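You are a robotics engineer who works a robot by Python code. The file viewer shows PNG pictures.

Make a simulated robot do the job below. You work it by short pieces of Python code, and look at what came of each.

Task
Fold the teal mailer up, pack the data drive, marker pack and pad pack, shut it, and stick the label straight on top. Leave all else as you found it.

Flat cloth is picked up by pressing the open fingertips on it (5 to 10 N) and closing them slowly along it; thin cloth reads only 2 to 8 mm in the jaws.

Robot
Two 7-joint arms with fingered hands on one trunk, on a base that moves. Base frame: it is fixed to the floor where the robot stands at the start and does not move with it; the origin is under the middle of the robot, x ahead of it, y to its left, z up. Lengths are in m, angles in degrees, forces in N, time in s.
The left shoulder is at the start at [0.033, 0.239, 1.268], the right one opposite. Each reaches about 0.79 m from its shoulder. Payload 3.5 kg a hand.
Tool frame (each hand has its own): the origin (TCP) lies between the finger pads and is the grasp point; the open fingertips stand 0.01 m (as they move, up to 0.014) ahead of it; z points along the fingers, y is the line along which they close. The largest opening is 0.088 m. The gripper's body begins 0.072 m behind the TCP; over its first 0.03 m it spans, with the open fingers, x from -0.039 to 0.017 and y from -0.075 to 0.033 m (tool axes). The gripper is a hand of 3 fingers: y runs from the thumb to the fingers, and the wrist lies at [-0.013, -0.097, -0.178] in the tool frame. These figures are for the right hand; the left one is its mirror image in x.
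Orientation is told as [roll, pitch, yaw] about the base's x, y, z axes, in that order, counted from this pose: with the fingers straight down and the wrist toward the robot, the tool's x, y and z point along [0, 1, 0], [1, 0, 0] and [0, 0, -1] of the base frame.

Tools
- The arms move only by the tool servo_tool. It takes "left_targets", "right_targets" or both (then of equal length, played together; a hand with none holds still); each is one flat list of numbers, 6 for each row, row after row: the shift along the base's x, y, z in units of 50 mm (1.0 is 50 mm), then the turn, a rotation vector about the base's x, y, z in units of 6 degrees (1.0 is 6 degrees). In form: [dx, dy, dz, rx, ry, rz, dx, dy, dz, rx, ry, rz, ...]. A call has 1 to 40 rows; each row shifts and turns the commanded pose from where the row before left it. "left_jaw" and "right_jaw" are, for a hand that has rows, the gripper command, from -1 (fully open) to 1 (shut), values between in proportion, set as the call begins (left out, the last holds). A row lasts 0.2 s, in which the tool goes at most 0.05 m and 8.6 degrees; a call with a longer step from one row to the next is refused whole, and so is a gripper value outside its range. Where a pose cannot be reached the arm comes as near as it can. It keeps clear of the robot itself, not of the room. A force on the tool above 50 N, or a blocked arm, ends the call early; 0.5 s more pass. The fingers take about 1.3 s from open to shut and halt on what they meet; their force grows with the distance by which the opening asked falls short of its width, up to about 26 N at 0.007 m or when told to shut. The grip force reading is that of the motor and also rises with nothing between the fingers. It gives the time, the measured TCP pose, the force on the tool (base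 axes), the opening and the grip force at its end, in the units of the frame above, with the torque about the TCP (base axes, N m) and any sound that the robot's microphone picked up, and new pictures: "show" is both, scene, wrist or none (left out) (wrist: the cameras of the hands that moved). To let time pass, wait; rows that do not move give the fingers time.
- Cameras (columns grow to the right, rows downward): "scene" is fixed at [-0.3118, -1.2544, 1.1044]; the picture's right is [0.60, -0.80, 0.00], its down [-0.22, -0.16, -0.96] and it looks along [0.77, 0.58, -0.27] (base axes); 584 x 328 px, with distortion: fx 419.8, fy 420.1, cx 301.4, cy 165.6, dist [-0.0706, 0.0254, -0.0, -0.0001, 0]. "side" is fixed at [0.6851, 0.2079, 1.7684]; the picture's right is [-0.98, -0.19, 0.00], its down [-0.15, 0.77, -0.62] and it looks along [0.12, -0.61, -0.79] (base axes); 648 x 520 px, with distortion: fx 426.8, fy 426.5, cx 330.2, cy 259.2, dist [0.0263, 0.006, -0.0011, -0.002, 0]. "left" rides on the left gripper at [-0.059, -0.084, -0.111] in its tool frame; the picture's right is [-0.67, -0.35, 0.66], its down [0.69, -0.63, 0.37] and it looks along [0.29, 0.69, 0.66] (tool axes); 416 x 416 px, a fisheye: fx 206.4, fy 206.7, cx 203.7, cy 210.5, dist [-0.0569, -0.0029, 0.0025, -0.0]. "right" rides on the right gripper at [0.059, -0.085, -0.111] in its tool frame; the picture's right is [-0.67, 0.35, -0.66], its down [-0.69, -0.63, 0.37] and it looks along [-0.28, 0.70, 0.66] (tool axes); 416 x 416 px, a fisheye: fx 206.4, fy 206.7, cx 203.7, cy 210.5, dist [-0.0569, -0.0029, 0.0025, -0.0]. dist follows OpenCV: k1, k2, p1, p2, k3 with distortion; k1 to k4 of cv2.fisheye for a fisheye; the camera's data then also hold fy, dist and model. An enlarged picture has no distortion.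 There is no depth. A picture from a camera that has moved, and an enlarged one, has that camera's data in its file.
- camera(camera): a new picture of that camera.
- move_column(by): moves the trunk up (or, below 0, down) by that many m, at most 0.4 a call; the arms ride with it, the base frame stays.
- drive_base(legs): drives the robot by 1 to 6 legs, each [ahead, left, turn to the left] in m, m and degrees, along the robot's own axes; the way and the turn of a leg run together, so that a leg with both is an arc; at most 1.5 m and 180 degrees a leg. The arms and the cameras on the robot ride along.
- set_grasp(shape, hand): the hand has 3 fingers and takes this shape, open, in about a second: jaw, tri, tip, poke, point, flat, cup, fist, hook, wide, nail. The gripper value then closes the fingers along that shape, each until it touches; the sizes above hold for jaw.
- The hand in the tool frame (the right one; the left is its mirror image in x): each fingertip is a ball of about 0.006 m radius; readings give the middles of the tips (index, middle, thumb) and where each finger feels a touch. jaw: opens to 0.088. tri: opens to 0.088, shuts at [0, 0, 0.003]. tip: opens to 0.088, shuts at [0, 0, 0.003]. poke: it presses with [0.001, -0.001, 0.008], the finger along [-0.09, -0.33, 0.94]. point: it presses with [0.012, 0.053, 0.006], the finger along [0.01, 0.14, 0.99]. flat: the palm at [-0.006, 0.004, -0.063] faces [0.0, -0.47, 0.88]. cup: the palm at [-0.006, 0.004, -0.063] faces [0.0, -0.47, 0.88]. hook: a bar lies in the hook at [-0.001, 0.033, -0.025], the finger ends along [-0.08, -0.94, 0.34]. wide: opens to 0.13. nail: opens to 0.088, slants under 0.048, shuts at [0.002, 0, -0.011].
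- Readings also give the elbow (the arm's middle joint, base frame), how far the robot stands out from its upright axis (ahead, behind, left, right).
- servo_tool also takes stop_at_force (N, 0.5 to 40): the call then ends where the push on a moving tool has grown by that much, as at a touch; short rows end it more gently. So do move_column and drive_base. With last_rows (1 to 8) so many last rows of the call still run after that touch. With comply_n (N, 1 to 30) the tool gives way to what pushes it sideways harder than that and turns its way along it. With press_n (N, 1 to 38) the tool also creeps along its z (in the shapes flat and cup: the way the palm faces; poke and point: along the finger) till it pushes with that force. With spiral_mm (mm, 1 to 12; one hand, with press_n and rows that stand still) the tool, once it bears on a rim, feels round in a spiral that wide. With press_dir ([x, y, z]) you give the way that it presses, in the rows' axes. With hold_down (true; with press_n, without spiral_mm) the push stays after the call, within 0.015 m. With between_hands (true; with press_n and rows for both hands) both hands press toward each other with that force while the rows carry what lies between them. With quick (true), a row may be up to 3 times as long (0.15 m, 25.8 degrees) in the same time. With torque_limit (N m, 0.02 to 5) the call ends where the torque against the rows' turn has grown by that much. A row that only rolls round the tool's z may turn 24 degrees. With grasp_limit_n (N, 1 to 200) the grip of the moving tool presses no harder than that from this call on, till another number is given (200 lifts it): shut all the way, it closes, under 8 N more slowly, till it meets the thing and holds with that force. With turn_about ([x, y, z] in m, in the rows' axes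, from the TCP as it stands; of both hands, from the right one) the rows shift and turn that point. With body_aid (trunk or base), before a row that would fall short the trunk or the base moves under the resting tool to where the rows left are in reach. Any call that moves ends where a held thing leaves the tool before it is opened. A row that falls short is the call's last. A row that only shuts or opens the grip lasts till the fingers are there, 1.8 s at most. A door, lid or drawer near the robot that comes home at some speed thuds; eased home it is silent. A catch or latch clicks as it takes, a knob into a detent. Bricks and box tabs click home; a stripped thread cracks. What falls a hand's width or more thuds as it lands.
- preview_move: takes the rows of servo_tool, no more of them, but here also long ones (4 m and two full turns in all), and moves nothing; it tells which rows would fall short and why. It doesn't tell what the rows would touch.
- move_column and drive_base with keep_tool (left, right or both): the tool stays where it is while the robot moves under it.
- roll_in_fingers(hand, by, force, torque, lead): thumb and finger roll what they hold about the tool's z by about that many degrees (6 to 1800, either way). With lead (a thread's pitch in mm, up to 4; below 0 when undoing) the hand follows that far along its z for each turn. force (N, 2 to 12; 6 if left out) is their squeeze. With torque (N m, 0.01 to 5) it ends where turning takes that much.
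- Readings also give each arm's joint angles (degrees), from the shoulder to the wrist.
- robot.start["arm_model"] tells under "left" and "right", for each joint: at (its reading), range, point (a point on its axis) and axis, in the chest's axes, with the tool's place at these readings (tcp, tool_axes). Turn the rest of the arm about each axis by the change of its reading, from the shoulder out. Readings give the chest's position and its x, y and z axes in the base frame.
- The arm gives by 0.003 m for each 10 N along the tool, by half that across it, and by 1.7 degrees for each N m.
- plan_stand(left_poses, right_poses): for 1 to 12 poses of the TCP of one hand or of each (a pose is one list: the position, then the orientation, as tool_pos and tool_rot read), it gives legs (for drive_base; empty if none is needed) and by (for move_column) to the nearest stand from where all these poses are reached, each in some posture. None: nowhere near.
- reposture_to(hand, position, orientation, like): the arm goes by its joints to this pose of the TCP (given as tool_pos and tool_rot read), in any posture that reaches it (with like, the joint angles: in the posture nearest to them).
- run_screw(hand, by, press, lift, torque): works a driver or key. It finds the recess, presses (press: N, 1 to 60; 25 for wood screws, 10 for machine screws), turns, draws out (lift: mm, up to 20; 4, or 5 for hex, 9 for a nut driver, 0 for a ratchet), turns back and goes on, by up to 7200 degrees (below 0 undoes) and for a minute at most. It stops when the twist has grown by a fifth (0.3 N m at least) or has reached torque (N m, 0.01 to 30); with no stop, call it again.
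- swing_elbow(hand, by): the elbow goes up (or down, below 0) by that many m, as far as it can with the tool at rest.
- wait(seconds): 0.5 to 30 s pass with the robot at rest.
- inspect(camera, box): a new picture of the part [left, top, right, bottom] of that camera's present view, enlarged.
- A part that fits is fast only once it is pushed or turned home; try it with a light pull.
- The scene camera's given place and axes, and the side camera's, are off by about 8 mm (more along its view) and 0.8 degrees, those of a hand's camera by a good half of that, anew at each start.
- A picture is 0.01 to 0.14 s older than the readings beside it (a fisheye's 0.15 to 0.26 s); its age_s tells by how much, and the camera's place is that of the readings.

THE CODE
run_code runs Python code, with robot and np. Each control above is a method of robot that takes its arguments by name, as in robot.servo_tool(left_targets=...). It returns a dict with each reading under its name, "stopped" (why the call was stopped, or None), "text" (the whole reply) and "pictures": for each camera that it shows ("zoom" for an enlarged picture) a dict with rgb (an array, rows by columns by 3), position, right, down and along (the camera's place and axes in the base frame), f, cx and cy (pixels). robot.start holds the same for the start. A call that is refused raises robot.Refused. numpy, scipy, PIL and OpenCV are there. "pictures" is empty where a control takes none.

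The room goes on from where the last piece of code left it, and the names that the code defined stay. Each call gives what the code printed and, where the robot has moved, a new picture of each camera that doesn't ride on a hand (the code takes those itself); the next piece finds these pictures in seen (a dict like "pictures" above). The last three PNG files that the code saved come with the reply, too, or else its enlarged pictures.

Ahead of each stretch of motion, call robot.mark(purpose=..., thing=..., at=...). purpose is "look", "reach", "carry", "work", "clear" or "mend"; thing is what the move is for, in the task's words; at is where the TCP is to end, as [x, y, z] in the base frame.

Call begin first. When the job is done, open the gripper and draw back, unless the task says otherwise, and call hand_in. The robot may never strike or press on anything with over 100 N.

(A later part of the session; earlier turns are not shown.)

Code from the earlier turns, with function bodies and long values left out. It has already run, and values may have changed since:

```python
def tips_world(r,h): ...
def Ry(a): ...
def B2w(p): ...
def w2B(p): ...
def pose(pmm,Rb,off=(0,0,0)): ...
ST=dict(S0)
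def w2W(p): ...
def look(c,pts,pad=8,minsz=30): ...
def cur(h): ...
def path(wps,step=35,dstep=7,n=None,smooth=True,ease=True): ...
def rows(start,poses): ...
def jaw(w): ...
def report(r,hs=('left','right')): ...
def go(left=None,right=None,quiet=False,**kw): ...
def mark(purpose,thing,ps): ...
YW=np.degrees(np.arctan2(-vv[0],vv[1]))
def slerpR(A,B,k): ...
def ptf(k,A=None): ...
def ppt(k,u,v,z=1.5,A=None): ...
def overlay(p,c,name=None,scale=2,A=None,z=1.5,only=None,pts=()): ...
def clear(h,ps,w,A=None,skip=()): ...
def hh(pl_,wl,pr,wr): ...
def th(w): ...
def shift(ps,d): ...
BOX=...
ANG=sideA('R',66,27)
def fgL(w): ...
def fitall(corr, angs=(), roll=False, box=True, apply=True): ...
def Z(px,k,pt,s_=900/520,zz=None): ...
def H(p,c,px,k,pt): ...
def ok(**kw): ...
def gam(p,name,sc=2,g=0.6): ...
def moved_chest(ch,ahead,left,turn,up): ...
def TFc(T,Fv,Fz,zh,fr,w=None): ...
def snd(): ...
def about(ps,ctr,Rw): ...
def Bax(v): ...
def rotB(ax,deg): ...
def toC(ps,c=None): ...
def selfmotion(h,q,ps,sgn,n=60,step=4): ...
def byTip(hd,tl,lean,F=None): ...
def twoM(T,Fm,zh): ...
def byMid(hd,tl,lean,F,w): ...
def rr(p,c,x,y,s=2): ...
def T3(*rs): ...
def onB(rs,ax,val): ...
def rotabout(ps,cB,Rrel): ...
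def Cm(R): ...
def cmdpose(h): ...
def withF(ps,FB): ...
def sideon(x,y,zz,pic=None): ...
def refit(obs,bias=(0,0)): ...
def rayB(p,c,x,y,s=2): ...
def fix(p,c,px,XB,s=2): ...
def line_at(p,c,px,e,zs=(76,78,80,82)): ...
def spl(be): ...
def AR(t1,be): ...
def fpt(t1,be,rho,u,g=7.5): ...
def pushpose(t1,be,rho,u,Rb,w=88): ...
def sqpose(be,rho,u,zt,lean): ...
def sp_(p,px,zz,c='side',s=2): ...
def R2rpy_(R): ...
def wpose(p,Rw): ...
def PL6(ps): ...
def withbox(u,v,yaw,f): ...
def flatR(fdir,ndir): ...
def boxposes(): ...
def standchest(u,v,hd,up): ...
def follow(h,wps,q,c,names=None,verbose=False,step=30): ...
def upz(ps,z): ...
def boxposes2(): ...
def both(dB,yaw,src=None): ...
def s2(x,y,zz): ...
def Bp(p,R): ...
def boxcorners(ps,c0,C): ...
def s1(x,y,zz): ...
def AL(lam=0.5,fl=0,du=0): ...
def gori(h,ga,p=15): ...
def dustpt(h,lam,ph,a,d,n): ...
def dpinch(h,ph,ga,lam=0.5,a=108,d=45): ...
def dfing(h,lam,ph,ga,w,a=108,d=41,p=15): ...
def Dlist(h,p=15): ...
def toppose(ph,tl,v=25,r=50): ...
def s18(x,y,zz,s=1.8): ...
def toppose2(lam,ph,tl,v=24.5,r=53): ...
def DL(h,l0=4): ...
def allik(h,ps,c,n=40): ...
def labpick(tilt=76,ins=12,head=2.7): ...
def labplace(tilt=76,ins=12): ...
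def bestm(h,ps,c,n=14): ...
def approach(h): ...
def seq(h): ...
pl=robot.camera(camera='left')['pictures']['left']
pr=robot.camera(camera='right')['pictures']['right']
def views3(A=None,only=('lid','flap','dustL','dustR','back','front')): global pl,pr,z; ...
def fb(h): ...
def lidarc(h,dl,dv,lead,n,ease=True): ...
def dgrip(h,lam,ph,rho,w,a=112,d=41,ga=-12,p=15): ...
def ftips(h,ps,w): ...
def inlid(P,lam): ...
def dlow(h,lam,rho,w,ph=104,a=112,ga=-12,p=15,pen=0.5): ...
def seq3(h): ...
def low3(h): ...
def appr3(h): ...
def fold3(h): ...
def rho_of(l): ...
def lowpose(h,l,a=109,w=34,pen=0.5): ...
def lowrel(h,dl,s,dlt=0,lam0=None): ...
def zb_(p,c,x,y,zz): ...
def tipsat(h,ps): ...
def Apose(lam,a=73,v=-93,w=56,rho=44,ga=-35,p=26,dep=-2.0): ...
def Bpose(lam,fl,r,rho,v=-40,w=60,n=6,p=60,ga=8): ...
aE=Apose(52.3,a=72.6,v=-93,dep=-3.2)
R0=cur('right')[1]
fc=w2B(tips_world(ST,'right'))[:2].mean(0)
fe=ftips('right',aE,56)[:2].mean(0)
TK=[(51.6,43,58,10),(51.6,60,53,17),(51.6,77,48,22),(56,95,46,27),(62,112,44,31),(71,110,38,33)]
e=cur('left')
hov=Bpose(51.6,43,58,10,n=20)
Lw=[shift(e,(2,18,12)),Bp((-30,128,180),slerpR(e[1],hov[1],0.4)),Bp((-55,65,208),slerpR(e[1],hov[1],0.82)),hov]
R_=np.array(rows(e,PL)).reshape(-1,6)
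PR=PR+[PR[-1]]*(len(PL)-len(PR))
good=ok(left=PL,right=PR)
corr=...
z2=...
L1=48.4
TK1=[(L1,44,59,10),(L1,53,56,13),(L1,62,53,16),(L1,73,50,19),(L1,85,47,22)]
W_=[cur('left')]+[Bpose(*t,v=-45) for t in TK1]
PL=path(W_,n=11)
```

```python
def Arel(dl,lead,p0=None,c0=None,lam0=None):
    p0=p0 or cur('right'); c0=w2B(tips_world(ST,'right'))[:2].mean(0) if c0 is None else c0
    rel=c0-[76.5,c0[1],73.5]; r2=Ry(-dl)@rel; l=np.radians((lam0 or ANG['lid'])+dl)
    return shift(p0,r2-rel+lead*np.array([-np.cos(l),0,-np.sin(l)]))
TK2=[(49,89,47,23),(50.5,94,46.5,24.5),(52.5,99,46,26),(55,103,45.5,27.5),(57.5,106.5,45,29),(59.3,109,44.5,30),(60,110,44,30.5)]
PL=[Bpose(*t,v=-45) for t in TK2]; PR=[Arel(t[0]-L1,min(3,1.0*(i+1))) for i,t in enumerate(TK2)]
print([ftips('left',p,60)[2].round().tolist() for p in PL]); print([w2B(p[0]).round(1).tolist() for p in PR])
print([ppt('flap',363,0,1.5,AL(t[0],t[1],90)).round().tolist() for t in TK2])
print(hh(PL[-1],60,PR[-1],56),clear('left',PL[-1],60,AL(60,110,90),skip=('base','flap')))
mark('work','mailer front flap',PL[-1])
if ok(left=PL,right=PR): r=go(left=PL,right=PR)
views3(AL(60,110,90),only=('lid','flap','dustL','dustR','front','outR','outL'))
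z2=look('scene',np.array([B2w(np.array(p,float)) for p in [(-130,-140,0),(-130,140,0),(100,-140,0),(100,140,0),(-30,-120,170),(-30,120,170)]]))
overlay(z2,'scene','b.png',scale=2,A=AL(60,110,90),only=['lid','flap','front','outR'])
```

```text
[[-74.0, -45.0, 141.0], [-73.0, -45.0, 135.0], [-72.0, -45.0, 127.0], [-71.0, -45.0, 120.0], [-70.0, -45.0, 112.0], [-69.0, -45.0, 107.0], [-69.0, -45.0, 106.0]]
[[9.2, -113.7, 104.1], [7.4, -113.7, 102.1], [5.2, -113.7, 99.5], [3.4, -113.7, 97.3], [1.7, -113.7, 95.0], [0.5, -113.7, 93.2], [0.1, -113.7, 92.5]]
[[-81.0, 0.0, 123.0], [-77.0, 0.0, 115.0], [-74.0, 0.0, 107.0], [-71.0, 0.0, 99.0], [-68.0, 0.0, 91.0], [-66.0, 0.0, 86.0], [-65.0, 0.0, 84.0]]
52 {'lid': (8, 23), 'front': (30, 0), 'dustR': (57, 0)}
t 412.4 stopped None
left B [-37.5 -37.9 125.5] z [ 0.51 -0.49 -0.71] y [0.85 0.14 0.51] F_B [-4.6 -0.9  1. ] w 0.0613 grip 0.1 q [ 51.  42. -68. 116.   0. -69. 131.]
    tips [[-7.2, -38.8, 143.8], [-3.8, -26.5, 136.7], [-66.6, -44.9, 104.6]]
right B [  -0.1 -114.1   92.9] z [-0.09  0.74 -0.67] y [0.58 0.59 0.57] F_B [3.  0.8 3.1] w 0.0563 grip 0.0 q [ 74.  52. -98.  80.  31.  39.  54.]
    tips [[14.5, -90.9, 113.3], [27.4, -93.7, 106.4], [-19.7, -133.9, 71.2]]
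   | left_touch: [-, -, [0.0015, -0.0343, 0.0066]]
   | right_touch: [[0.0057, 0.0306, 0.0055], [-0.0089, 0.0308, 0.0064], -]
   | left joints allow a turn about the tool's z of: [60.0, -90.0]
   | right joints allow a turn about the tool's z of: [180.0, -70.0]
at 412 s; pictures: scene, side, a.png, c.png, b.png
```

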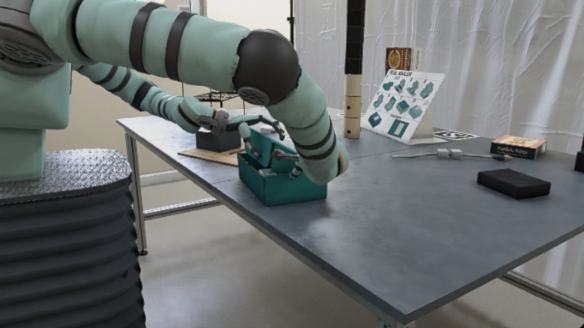

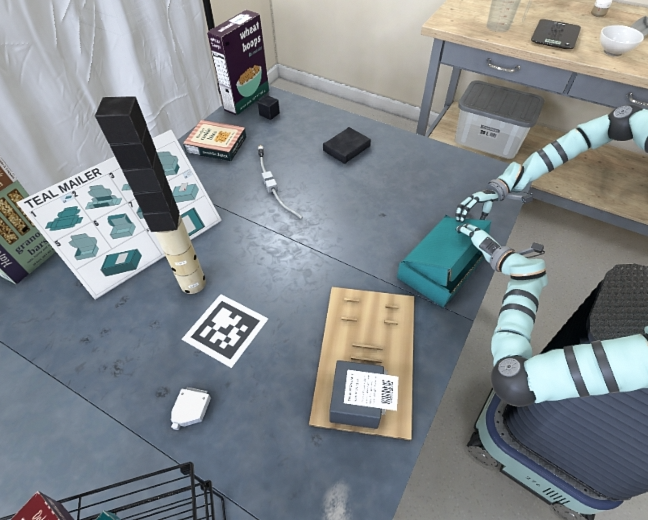

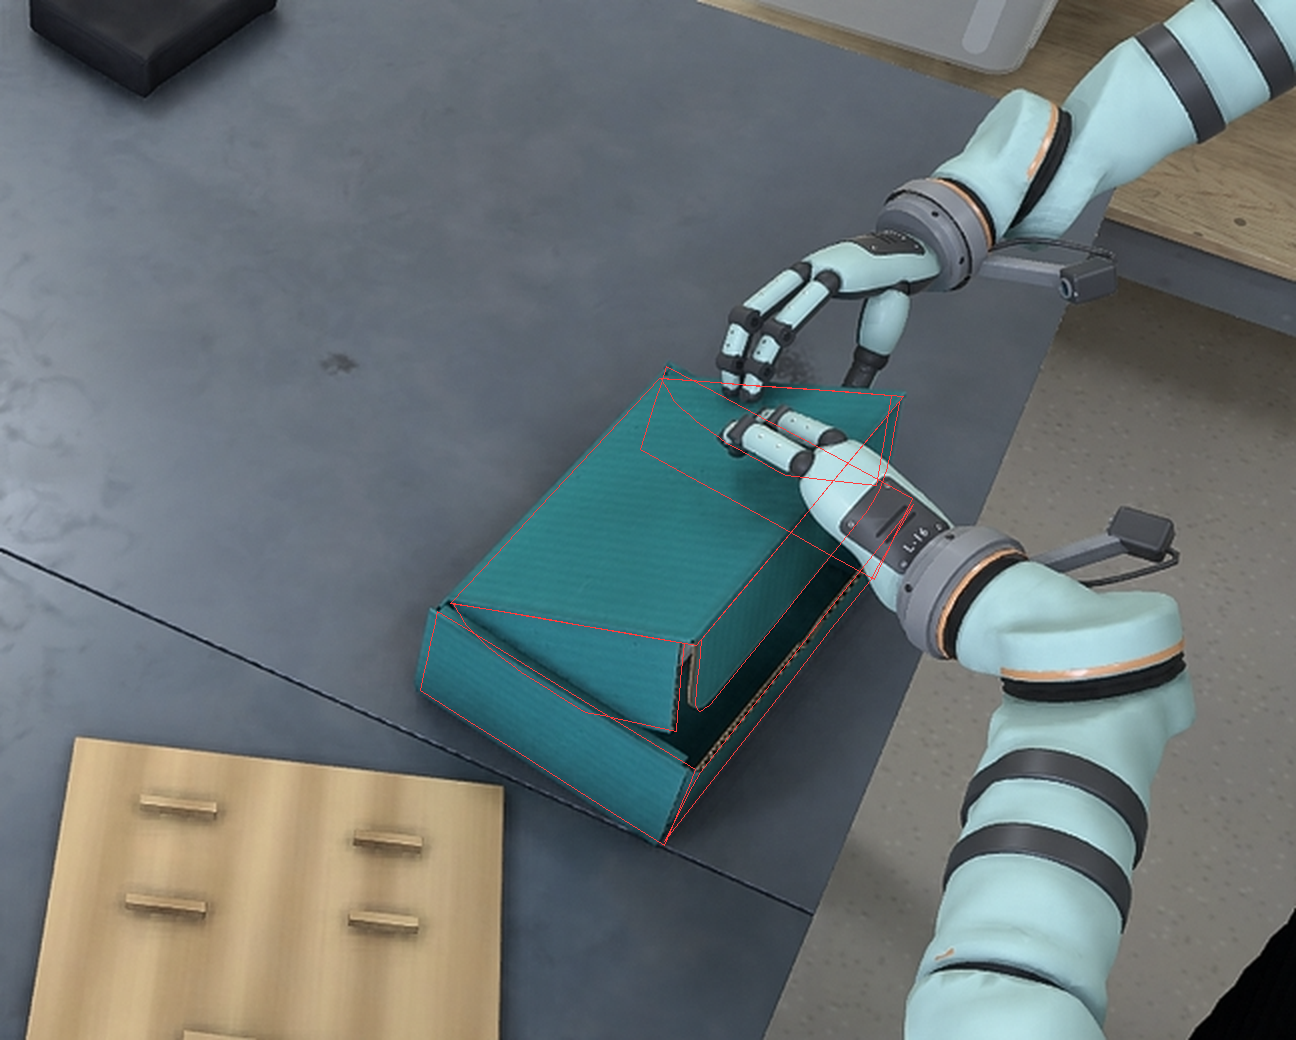

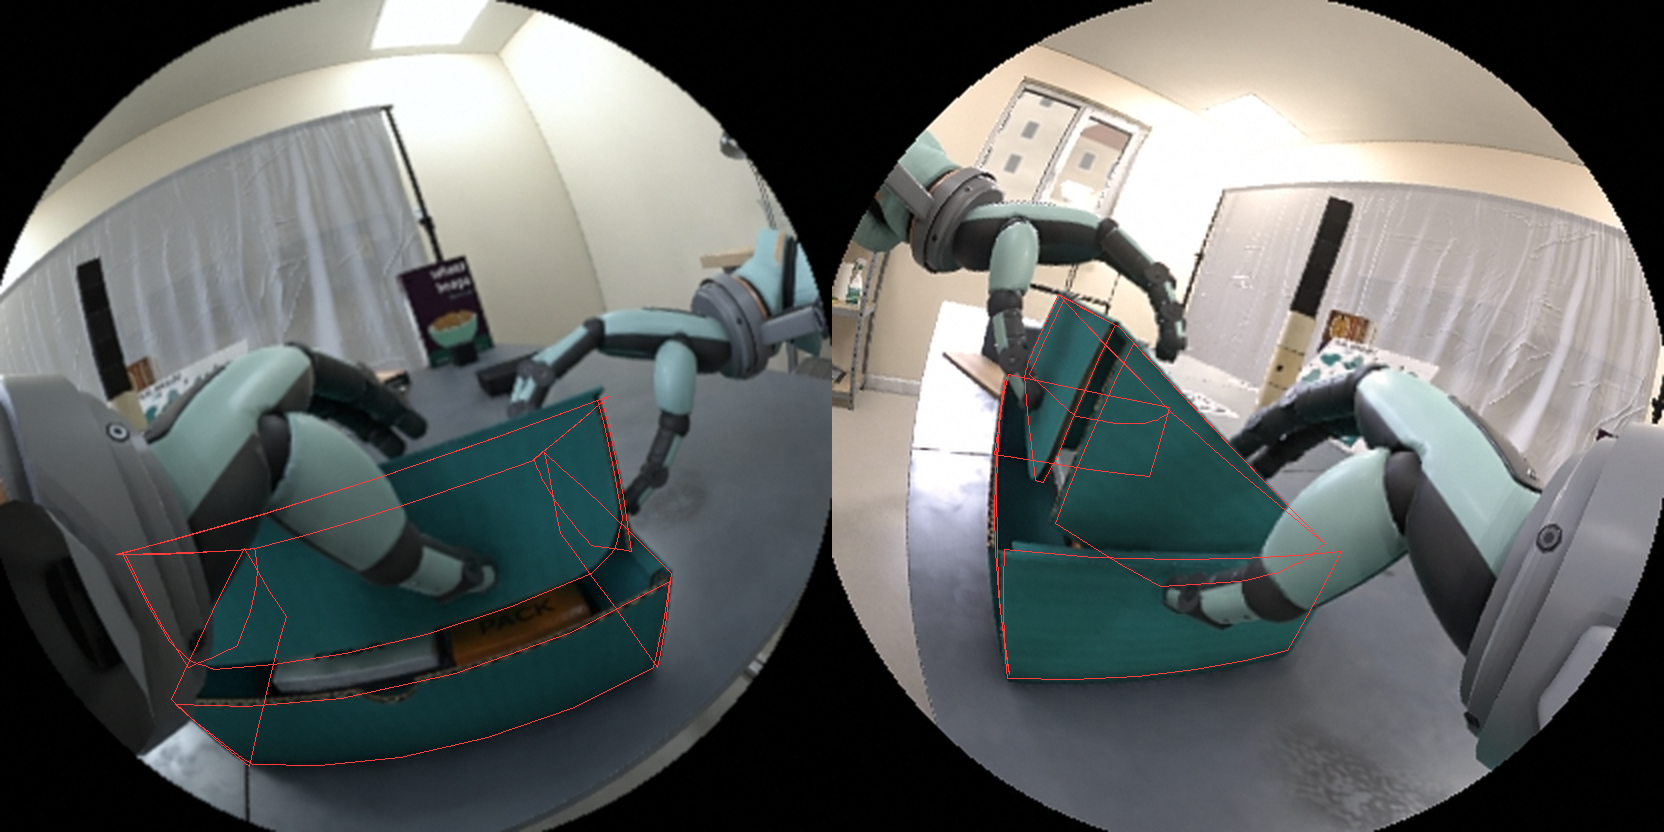

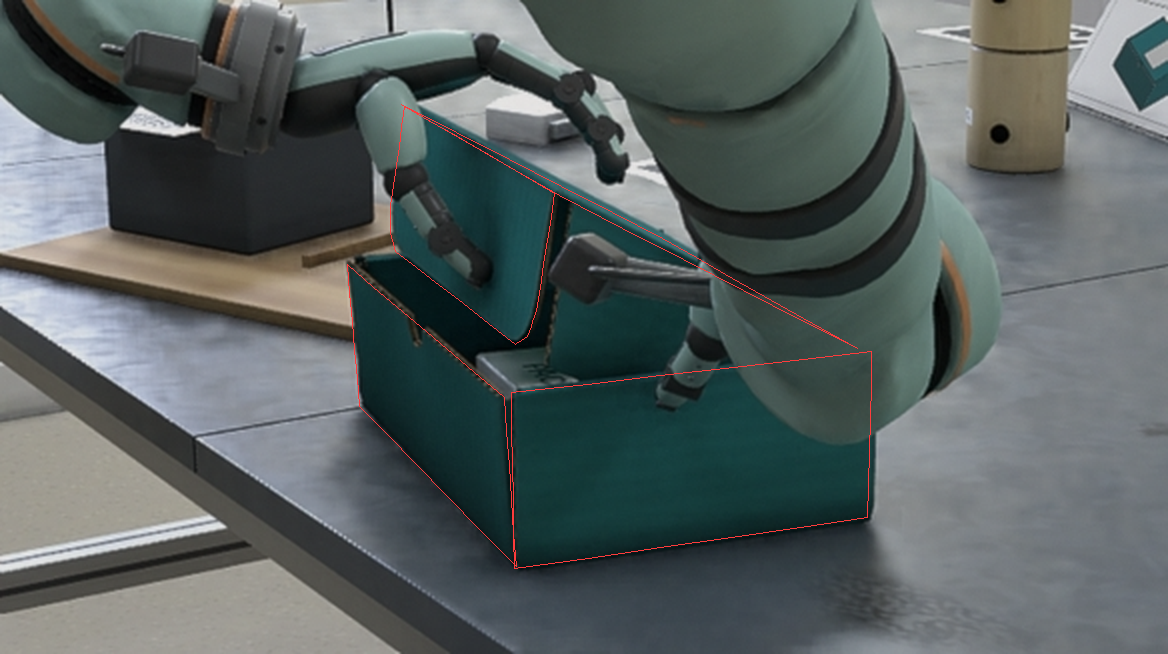

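```python
ANG.update(lid=59.3,flap=110)
TK3=[(61,109.5,43.5,31),(63.5,108.5,42.5,31.5),(66.5,107,40.5,32),(69.5,105.5,38,33),(72,104,35,33.5),(73,103,33.5,34)]
PL=[Bpose(*t,v=-45) for t in TK3]; PR=[Arel(t[0]-59.3,min(1.5,0.5*(i+1))) for i,t in enumerate(TK3)]
print([ftips('left',p,61)[2].round().tolist() for p in PL]); print([w2B(p[0]).round(1).tolist() for p in PR])
print([ppt('flap',363,0,1.5,AL(t[0],t[1],90)).round().tolist() for t in TK3])
print(hh(PL[-1],60,PR[-1],56),clear('left',PL[-1],60,AL(73,103,90),skip=('base','flap')))
mark('work','mailer front flap',PL[-1])
if ok(left=PL,right=PR): r=go(left=PL,right=PR)
views3(AL(73,103,90),only=('lid','flap','front','outR','outL'))
z2=look('scene',np.array([B2w(np.array(p,float)) for p in [(-130,-140,0),(-130,140,0),(100,-140,0),(100,140,0),(-30,-120,170),(-30,120,170)]]))
overlay(z2,'scene','b.png',scale=2,A=AL(73,103,90),only=['lid','flap','front','outR'])
```

```text
[[-70.0, -45.0, 104.0], [-72.0, -45.0, 98.0], [-74.0, -45.0, 93.0], [-76.0, -45.0, 88.0], [-77.0, -45.0, 84.0], [-78.0, -45.0, 83.0]]
[[-1.4, -114.1, 90.8], [-3.0, -114.1, 87.8], [-4.8, -114.1, 84.3], [-6.2, -114.1, 81.1], [-7.2, -114.1, 78.4], [-7.5, -114.1, 77.3]]
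[[-66.0, 0.0, 81.0], [-67.0, 0.0, 75.0], [-69.0, 0.0, 68.0], [-70.0, 0.0, 60.0], [-71.0, 0.0, 54.0], [-72.0, 0.0, 52.0]]
52 {'front': (7, 0), 'lid': (10, 23), 'dustR': (58, 0)}
t 414.1 stopped None
left B [-49.3 -38.6 105.1] z [ 0.54 -0.49 -0.68] y [0.82 0.14 0.55] F_B [-2.8 -0.7 -1.2] w 0.0578 grip 0.1 q [ 48.  41. -70. 115. -10. -67. 134.]
    tips [[-20.0, -39.4, 124.9], [-16.2, -27.2, 118.0], [-80.1, -44.4, 83.2]]
right B [  -7.6 -113.1   81.1] z [-0.08  0.74 -0.67] y [0.57 0.58 0.58] F_B [ 3.9 -0.6  8.9] w 0.0556 grip 0.1 q [ 72.  51. -97.  80.  31.  39.  52.]
    tips [[6.7, -90.0, 99.3], [21.0, -92.3, 96.6], [-27.1, -132.7, 59.1]]
   | left_touch: [-, -, [0.0004, -0.0344, 0.0045]]
   | right_touch: [[0.0037, 0.0284, 0.0065], [-0.013, 0.0359, 0.009], -]
   | left joints allow a turn about the tool's z of: [200.0, -90.0]
   | right joints allow a turn about the tool's z of: [30.0, -70.0]
at 414 s; pictures: scene, side, a.png, c.png, b.png
```

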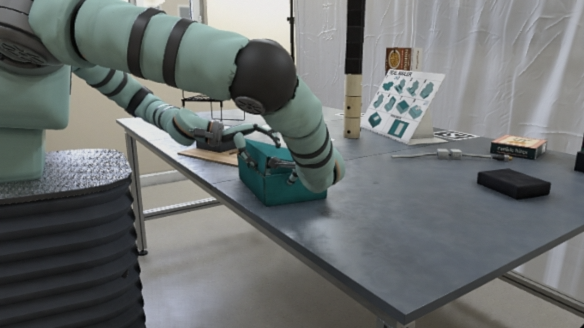

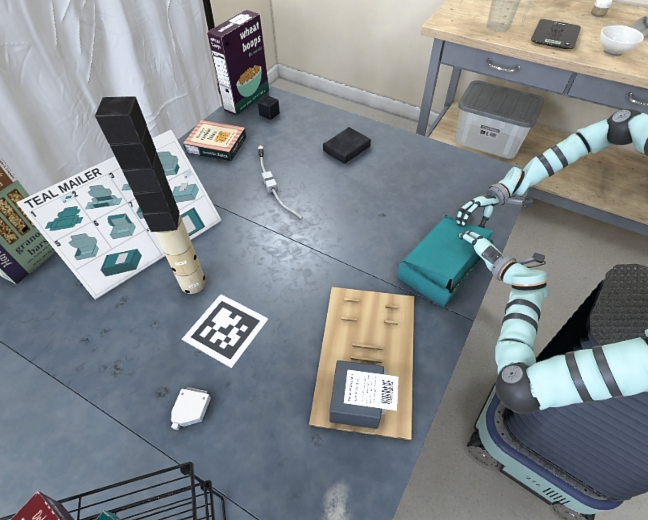

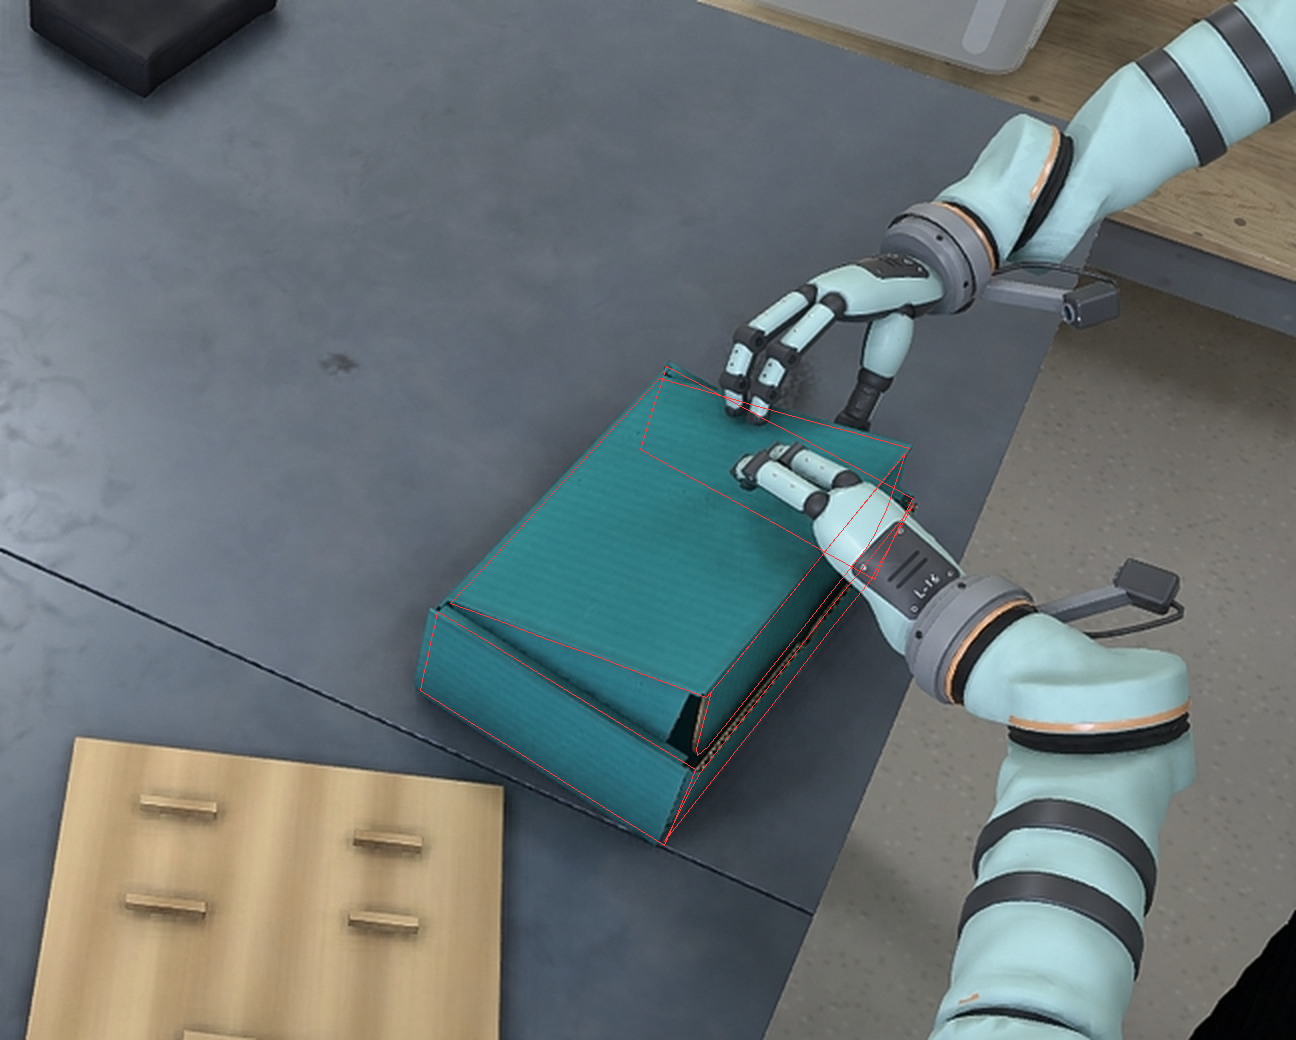

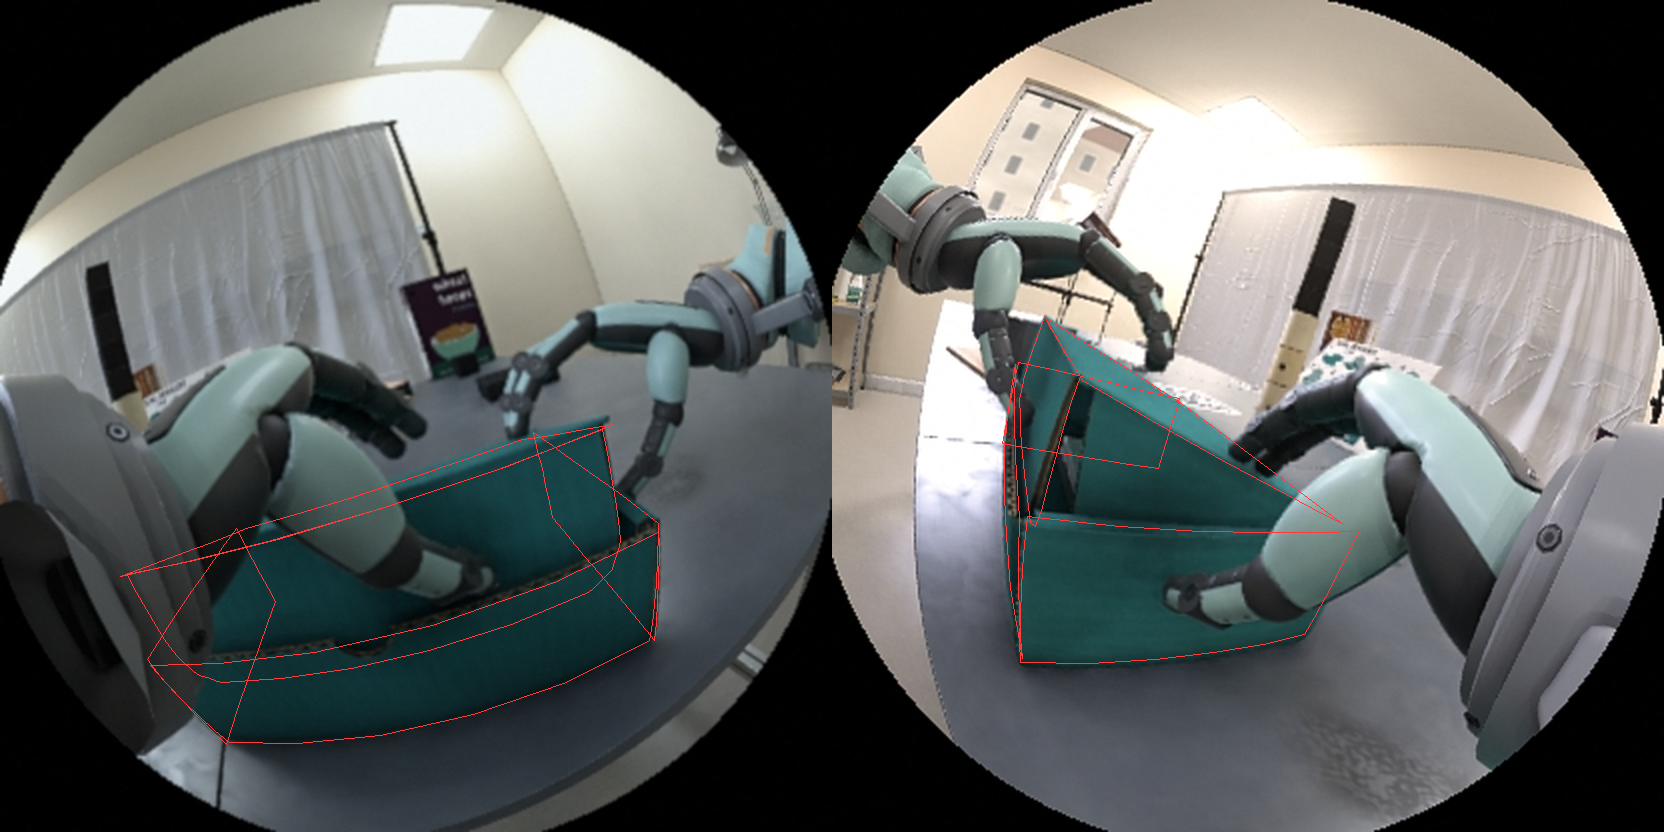

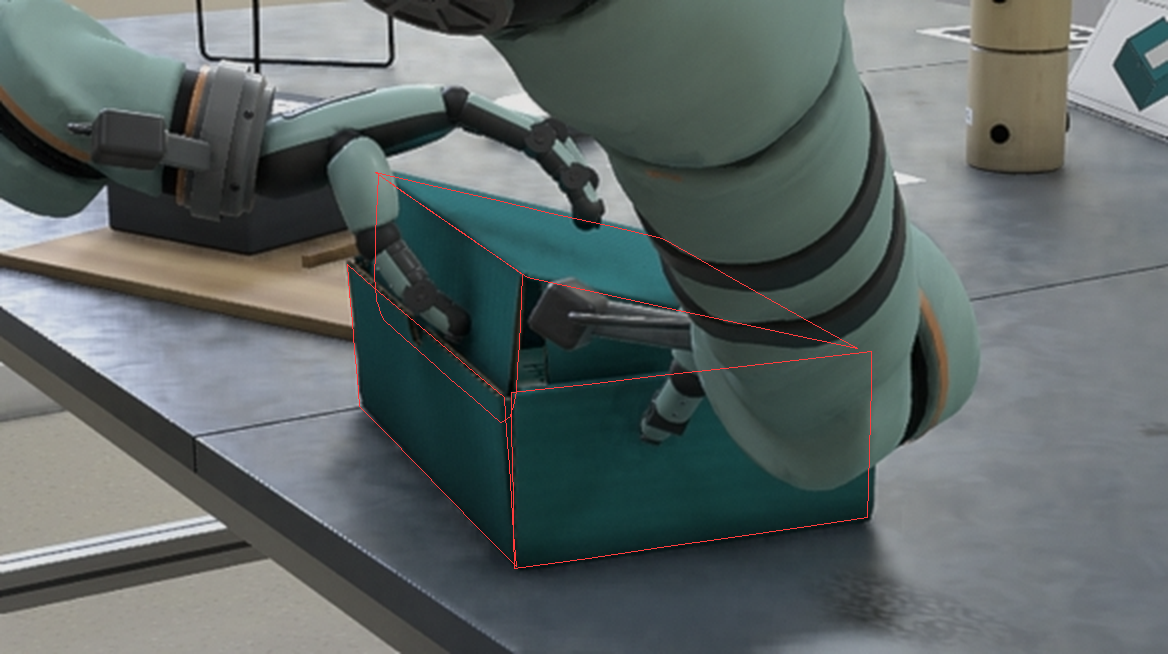

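```python
ANG.update(lid=72.6,flap=100)
def Lpress(lam,a=128,v=-8,gap=0,rho=33,p=76,w=59):
    R=Ry(-rho)@gori('left',6,p); A=AL(lam,95,90)
    ps=pose(tuple(ppt('lid',147.5+a,v,-6,A)),R,fgL(w)); Rl,t=ptf('lid',A)
    d=((ftips('left',ps,w)[:2]-t)@Rl)[:,2].max()+6+gap
    return shift(ps,-d*Rl[:,2])
p0=cur('left'); pre=Lpress(72.6,gap=3)
PL=path([p0,(shift(p0,(-13,6,5))[0],slerpR(p0[1],pre[1],0.3)),pre],n=6)
PP_=[Lpress(l) for l in(73,76,79,82,85,87.5,89.5,91,92,93,94,95)]
print([list(clear('left',p,59,AL(72.6,98,90),skip=('base',)).items())[:2] for p in PL])
print(clear('left',Lpress(91),59,AL(91,90,90),skip=('base',)),ftips('left',Lpress(90),59).round().tolist(),hh(Lpress(90),59,cur('right'),56))
good=ok(left=PL+PP_); print(good)
if good:
    mark('reach','mailer lid',PL[-1]); r=go(left=PL)
    mark('work','mailer lid',Lpress(91)); r=go(left=PP_,stop_at_force=13); print(snd())
    views3(AL(90,90,90),only=('lid','front','outR','outL'))
```

```text
[[('flap', (5, 0)), ('lid', (9, 23))], [('lid', (9, 23)), ('flap', (11, 0))], [('lid', (9, 23)), ('flap', (14, 0))], [('lid', (7, 23)), ('front', (17, 0))], [('lid', (6, 23)), ('front', (18, 0))], [('lid', (3, 23)), ('flap', (18, 24))]]
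{'lid': (1, 23), 'flap': (17, 23), 'front': (22, 24)} [[-52.0, -15.0, 84.0], [-51.0, -1.0, 80.0], [-112.0, -17.0, 45.0]] 85
True
t 415.7 stopped None
left B [-71.7 -13.4 106.8] z [ 0.55 -0.24 -0.8 ] y [0.83 0.11 0.54] F_B [-0.4 -0.1 -0.2] w 0.0602 grip 0.1 q [ 46.  39. -69. 122.   4. -90. 124.]
    tips [[-41.3, -15.1, 124.9], [-39.4, -1.2, 121.0], [-99.7, -18.3, 84.8]]
right B [  -7.4 -114.5   79.2] z [-0.09  0.74 -0.67] y [0.57 0.59 0.57] F_B [3.5 0.9 7. ] w 0.0551 grip 0.1 q [ 72.  51. -98.  79.  31.  40.  52.]
    tips [[7.8, -90.1, 99.1], [18.8, -94.2, 91.4], [-26.9, -134.3, 57.3]]
   | right_touch: [-, [-0.0125, 0.0337, 0.0099], -]
   | left joints allow a turn about the tool's z of: [250.0, -70.0]
t 418.9 stopped None
left B [-85.4 -12.7  59.4] z [ 0.56 -0.24 -0.79] y [0.82 0.1  0.56] F_B [-1.4  0.2  9.2] w 0.0615 grip 0.1 q [ 43.  38. -74. 117.  -6. -85. 128.]
    tips [[-55.4, -14.8, 78.0], [-51.3, -0.5, 75.9], [-113.1, -17.2, 36.9]]
right B [  -8.1 -114.7   76.5] z [-0.09  0.73 -0.67] y [0.57 0.59 0.56] F_B [ 0.6 -0.2 -0.1] w 0.055 grip 0.1 q [ 72.  51. -98.  79.  31.  39.  52.]
    tips [[7.2, -90.0, 96.1], [17.9, -95.2, 89.8], [-27.8, -134.6, 54.9]]
   | left_touch: [-, [0.0125, 0.0395, 0.0086], -]
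   | left joints allow a turn about the tool's z of: [260.0, -70.0]
[]
at 419 s; pictures: scene, side, a.png, c.png
```

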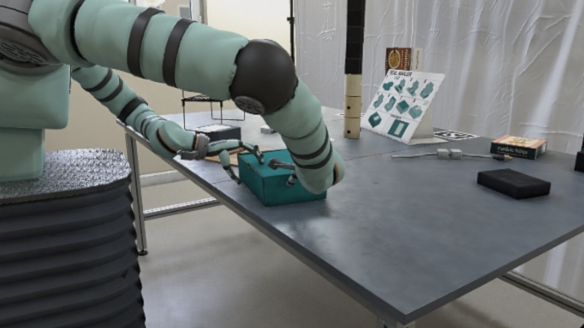

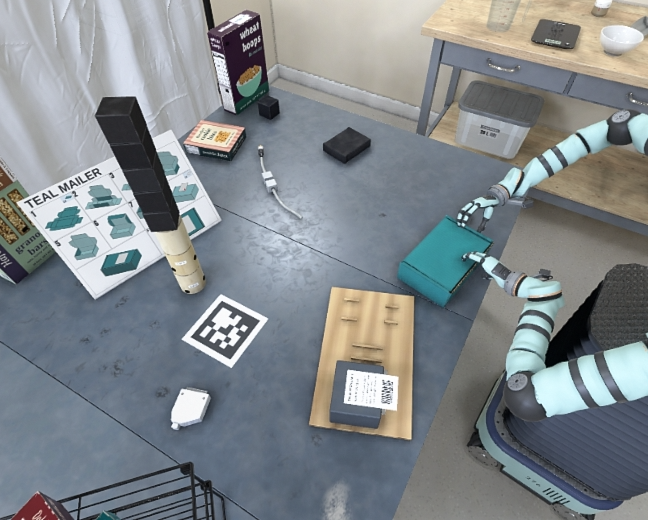

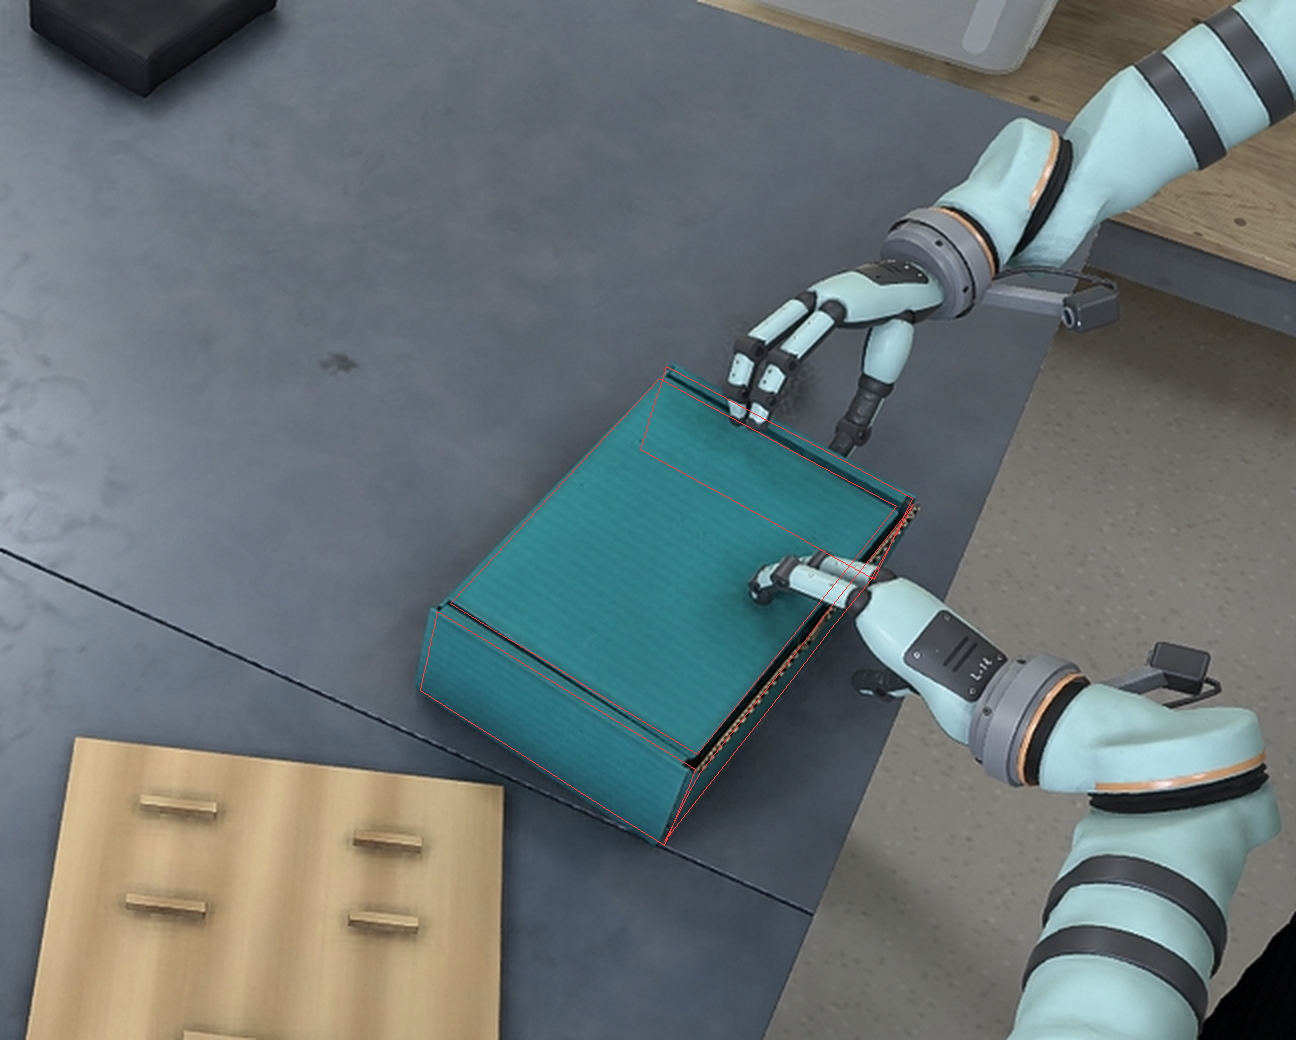

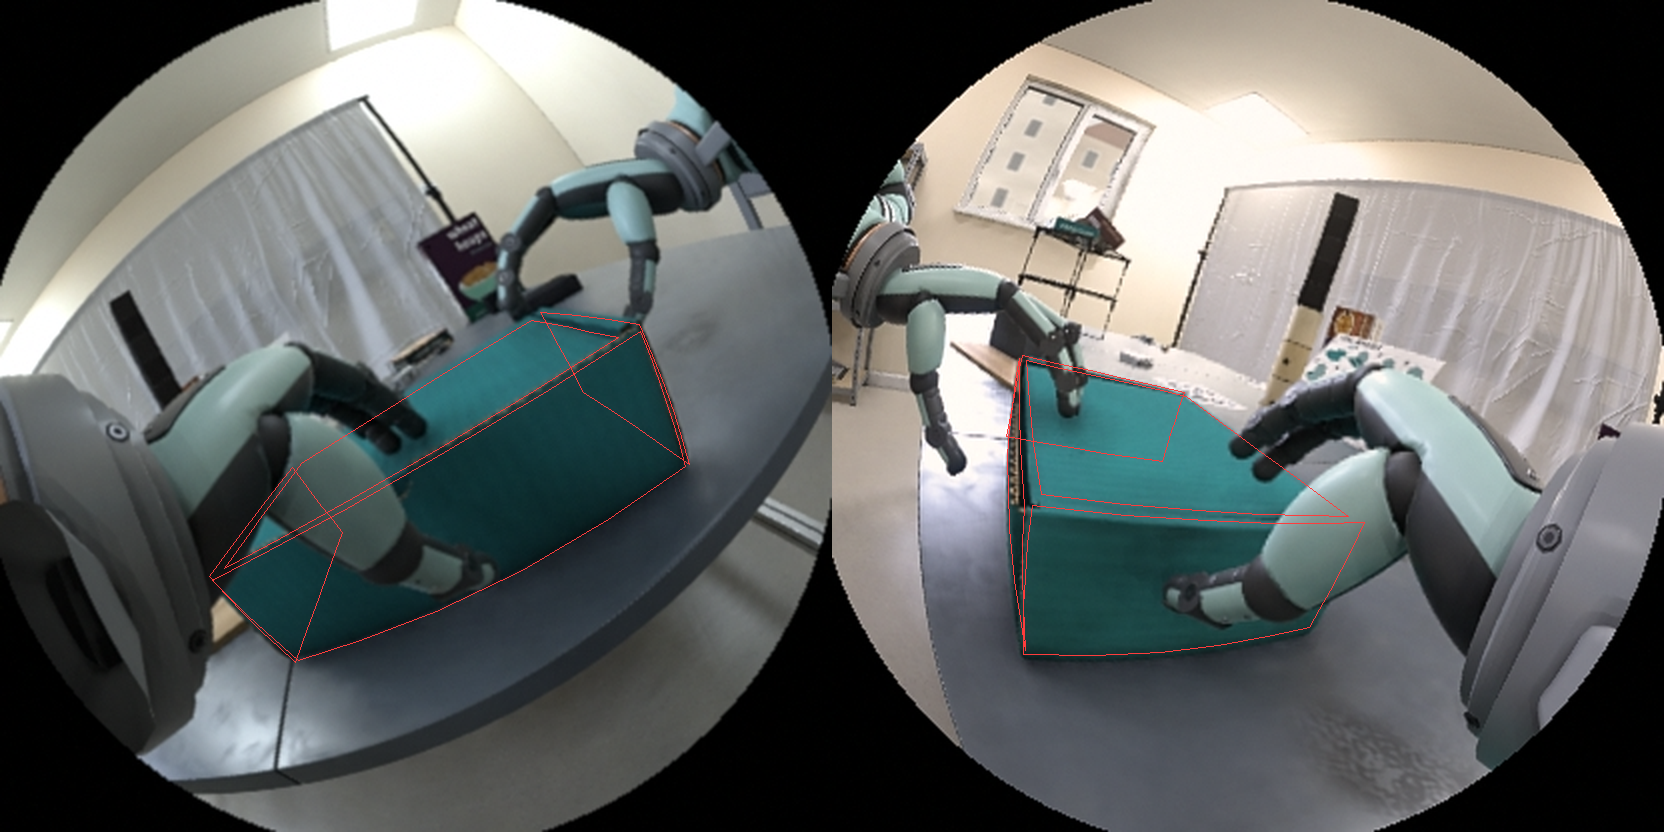

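```python
ANG.update(lid=91,flap=88)
a=robot.inspect(camera='scene',box=[360,65,450,145])['pictures']['zoom']; gam(a,'a.png',2,0.9)
b=robot.inspect(camera='side',box=[10,120,230,305])['pictures']['zoom']; gam(b,'b.png',2,1.0)
zl=robot.inspect(camera='side',box=[320,350,420,440])['pictures']['zoom']; gam(zl,'c.png',2,1.0)
```

```text
at 419 s; pictures: a.png, b.png, c.png
```

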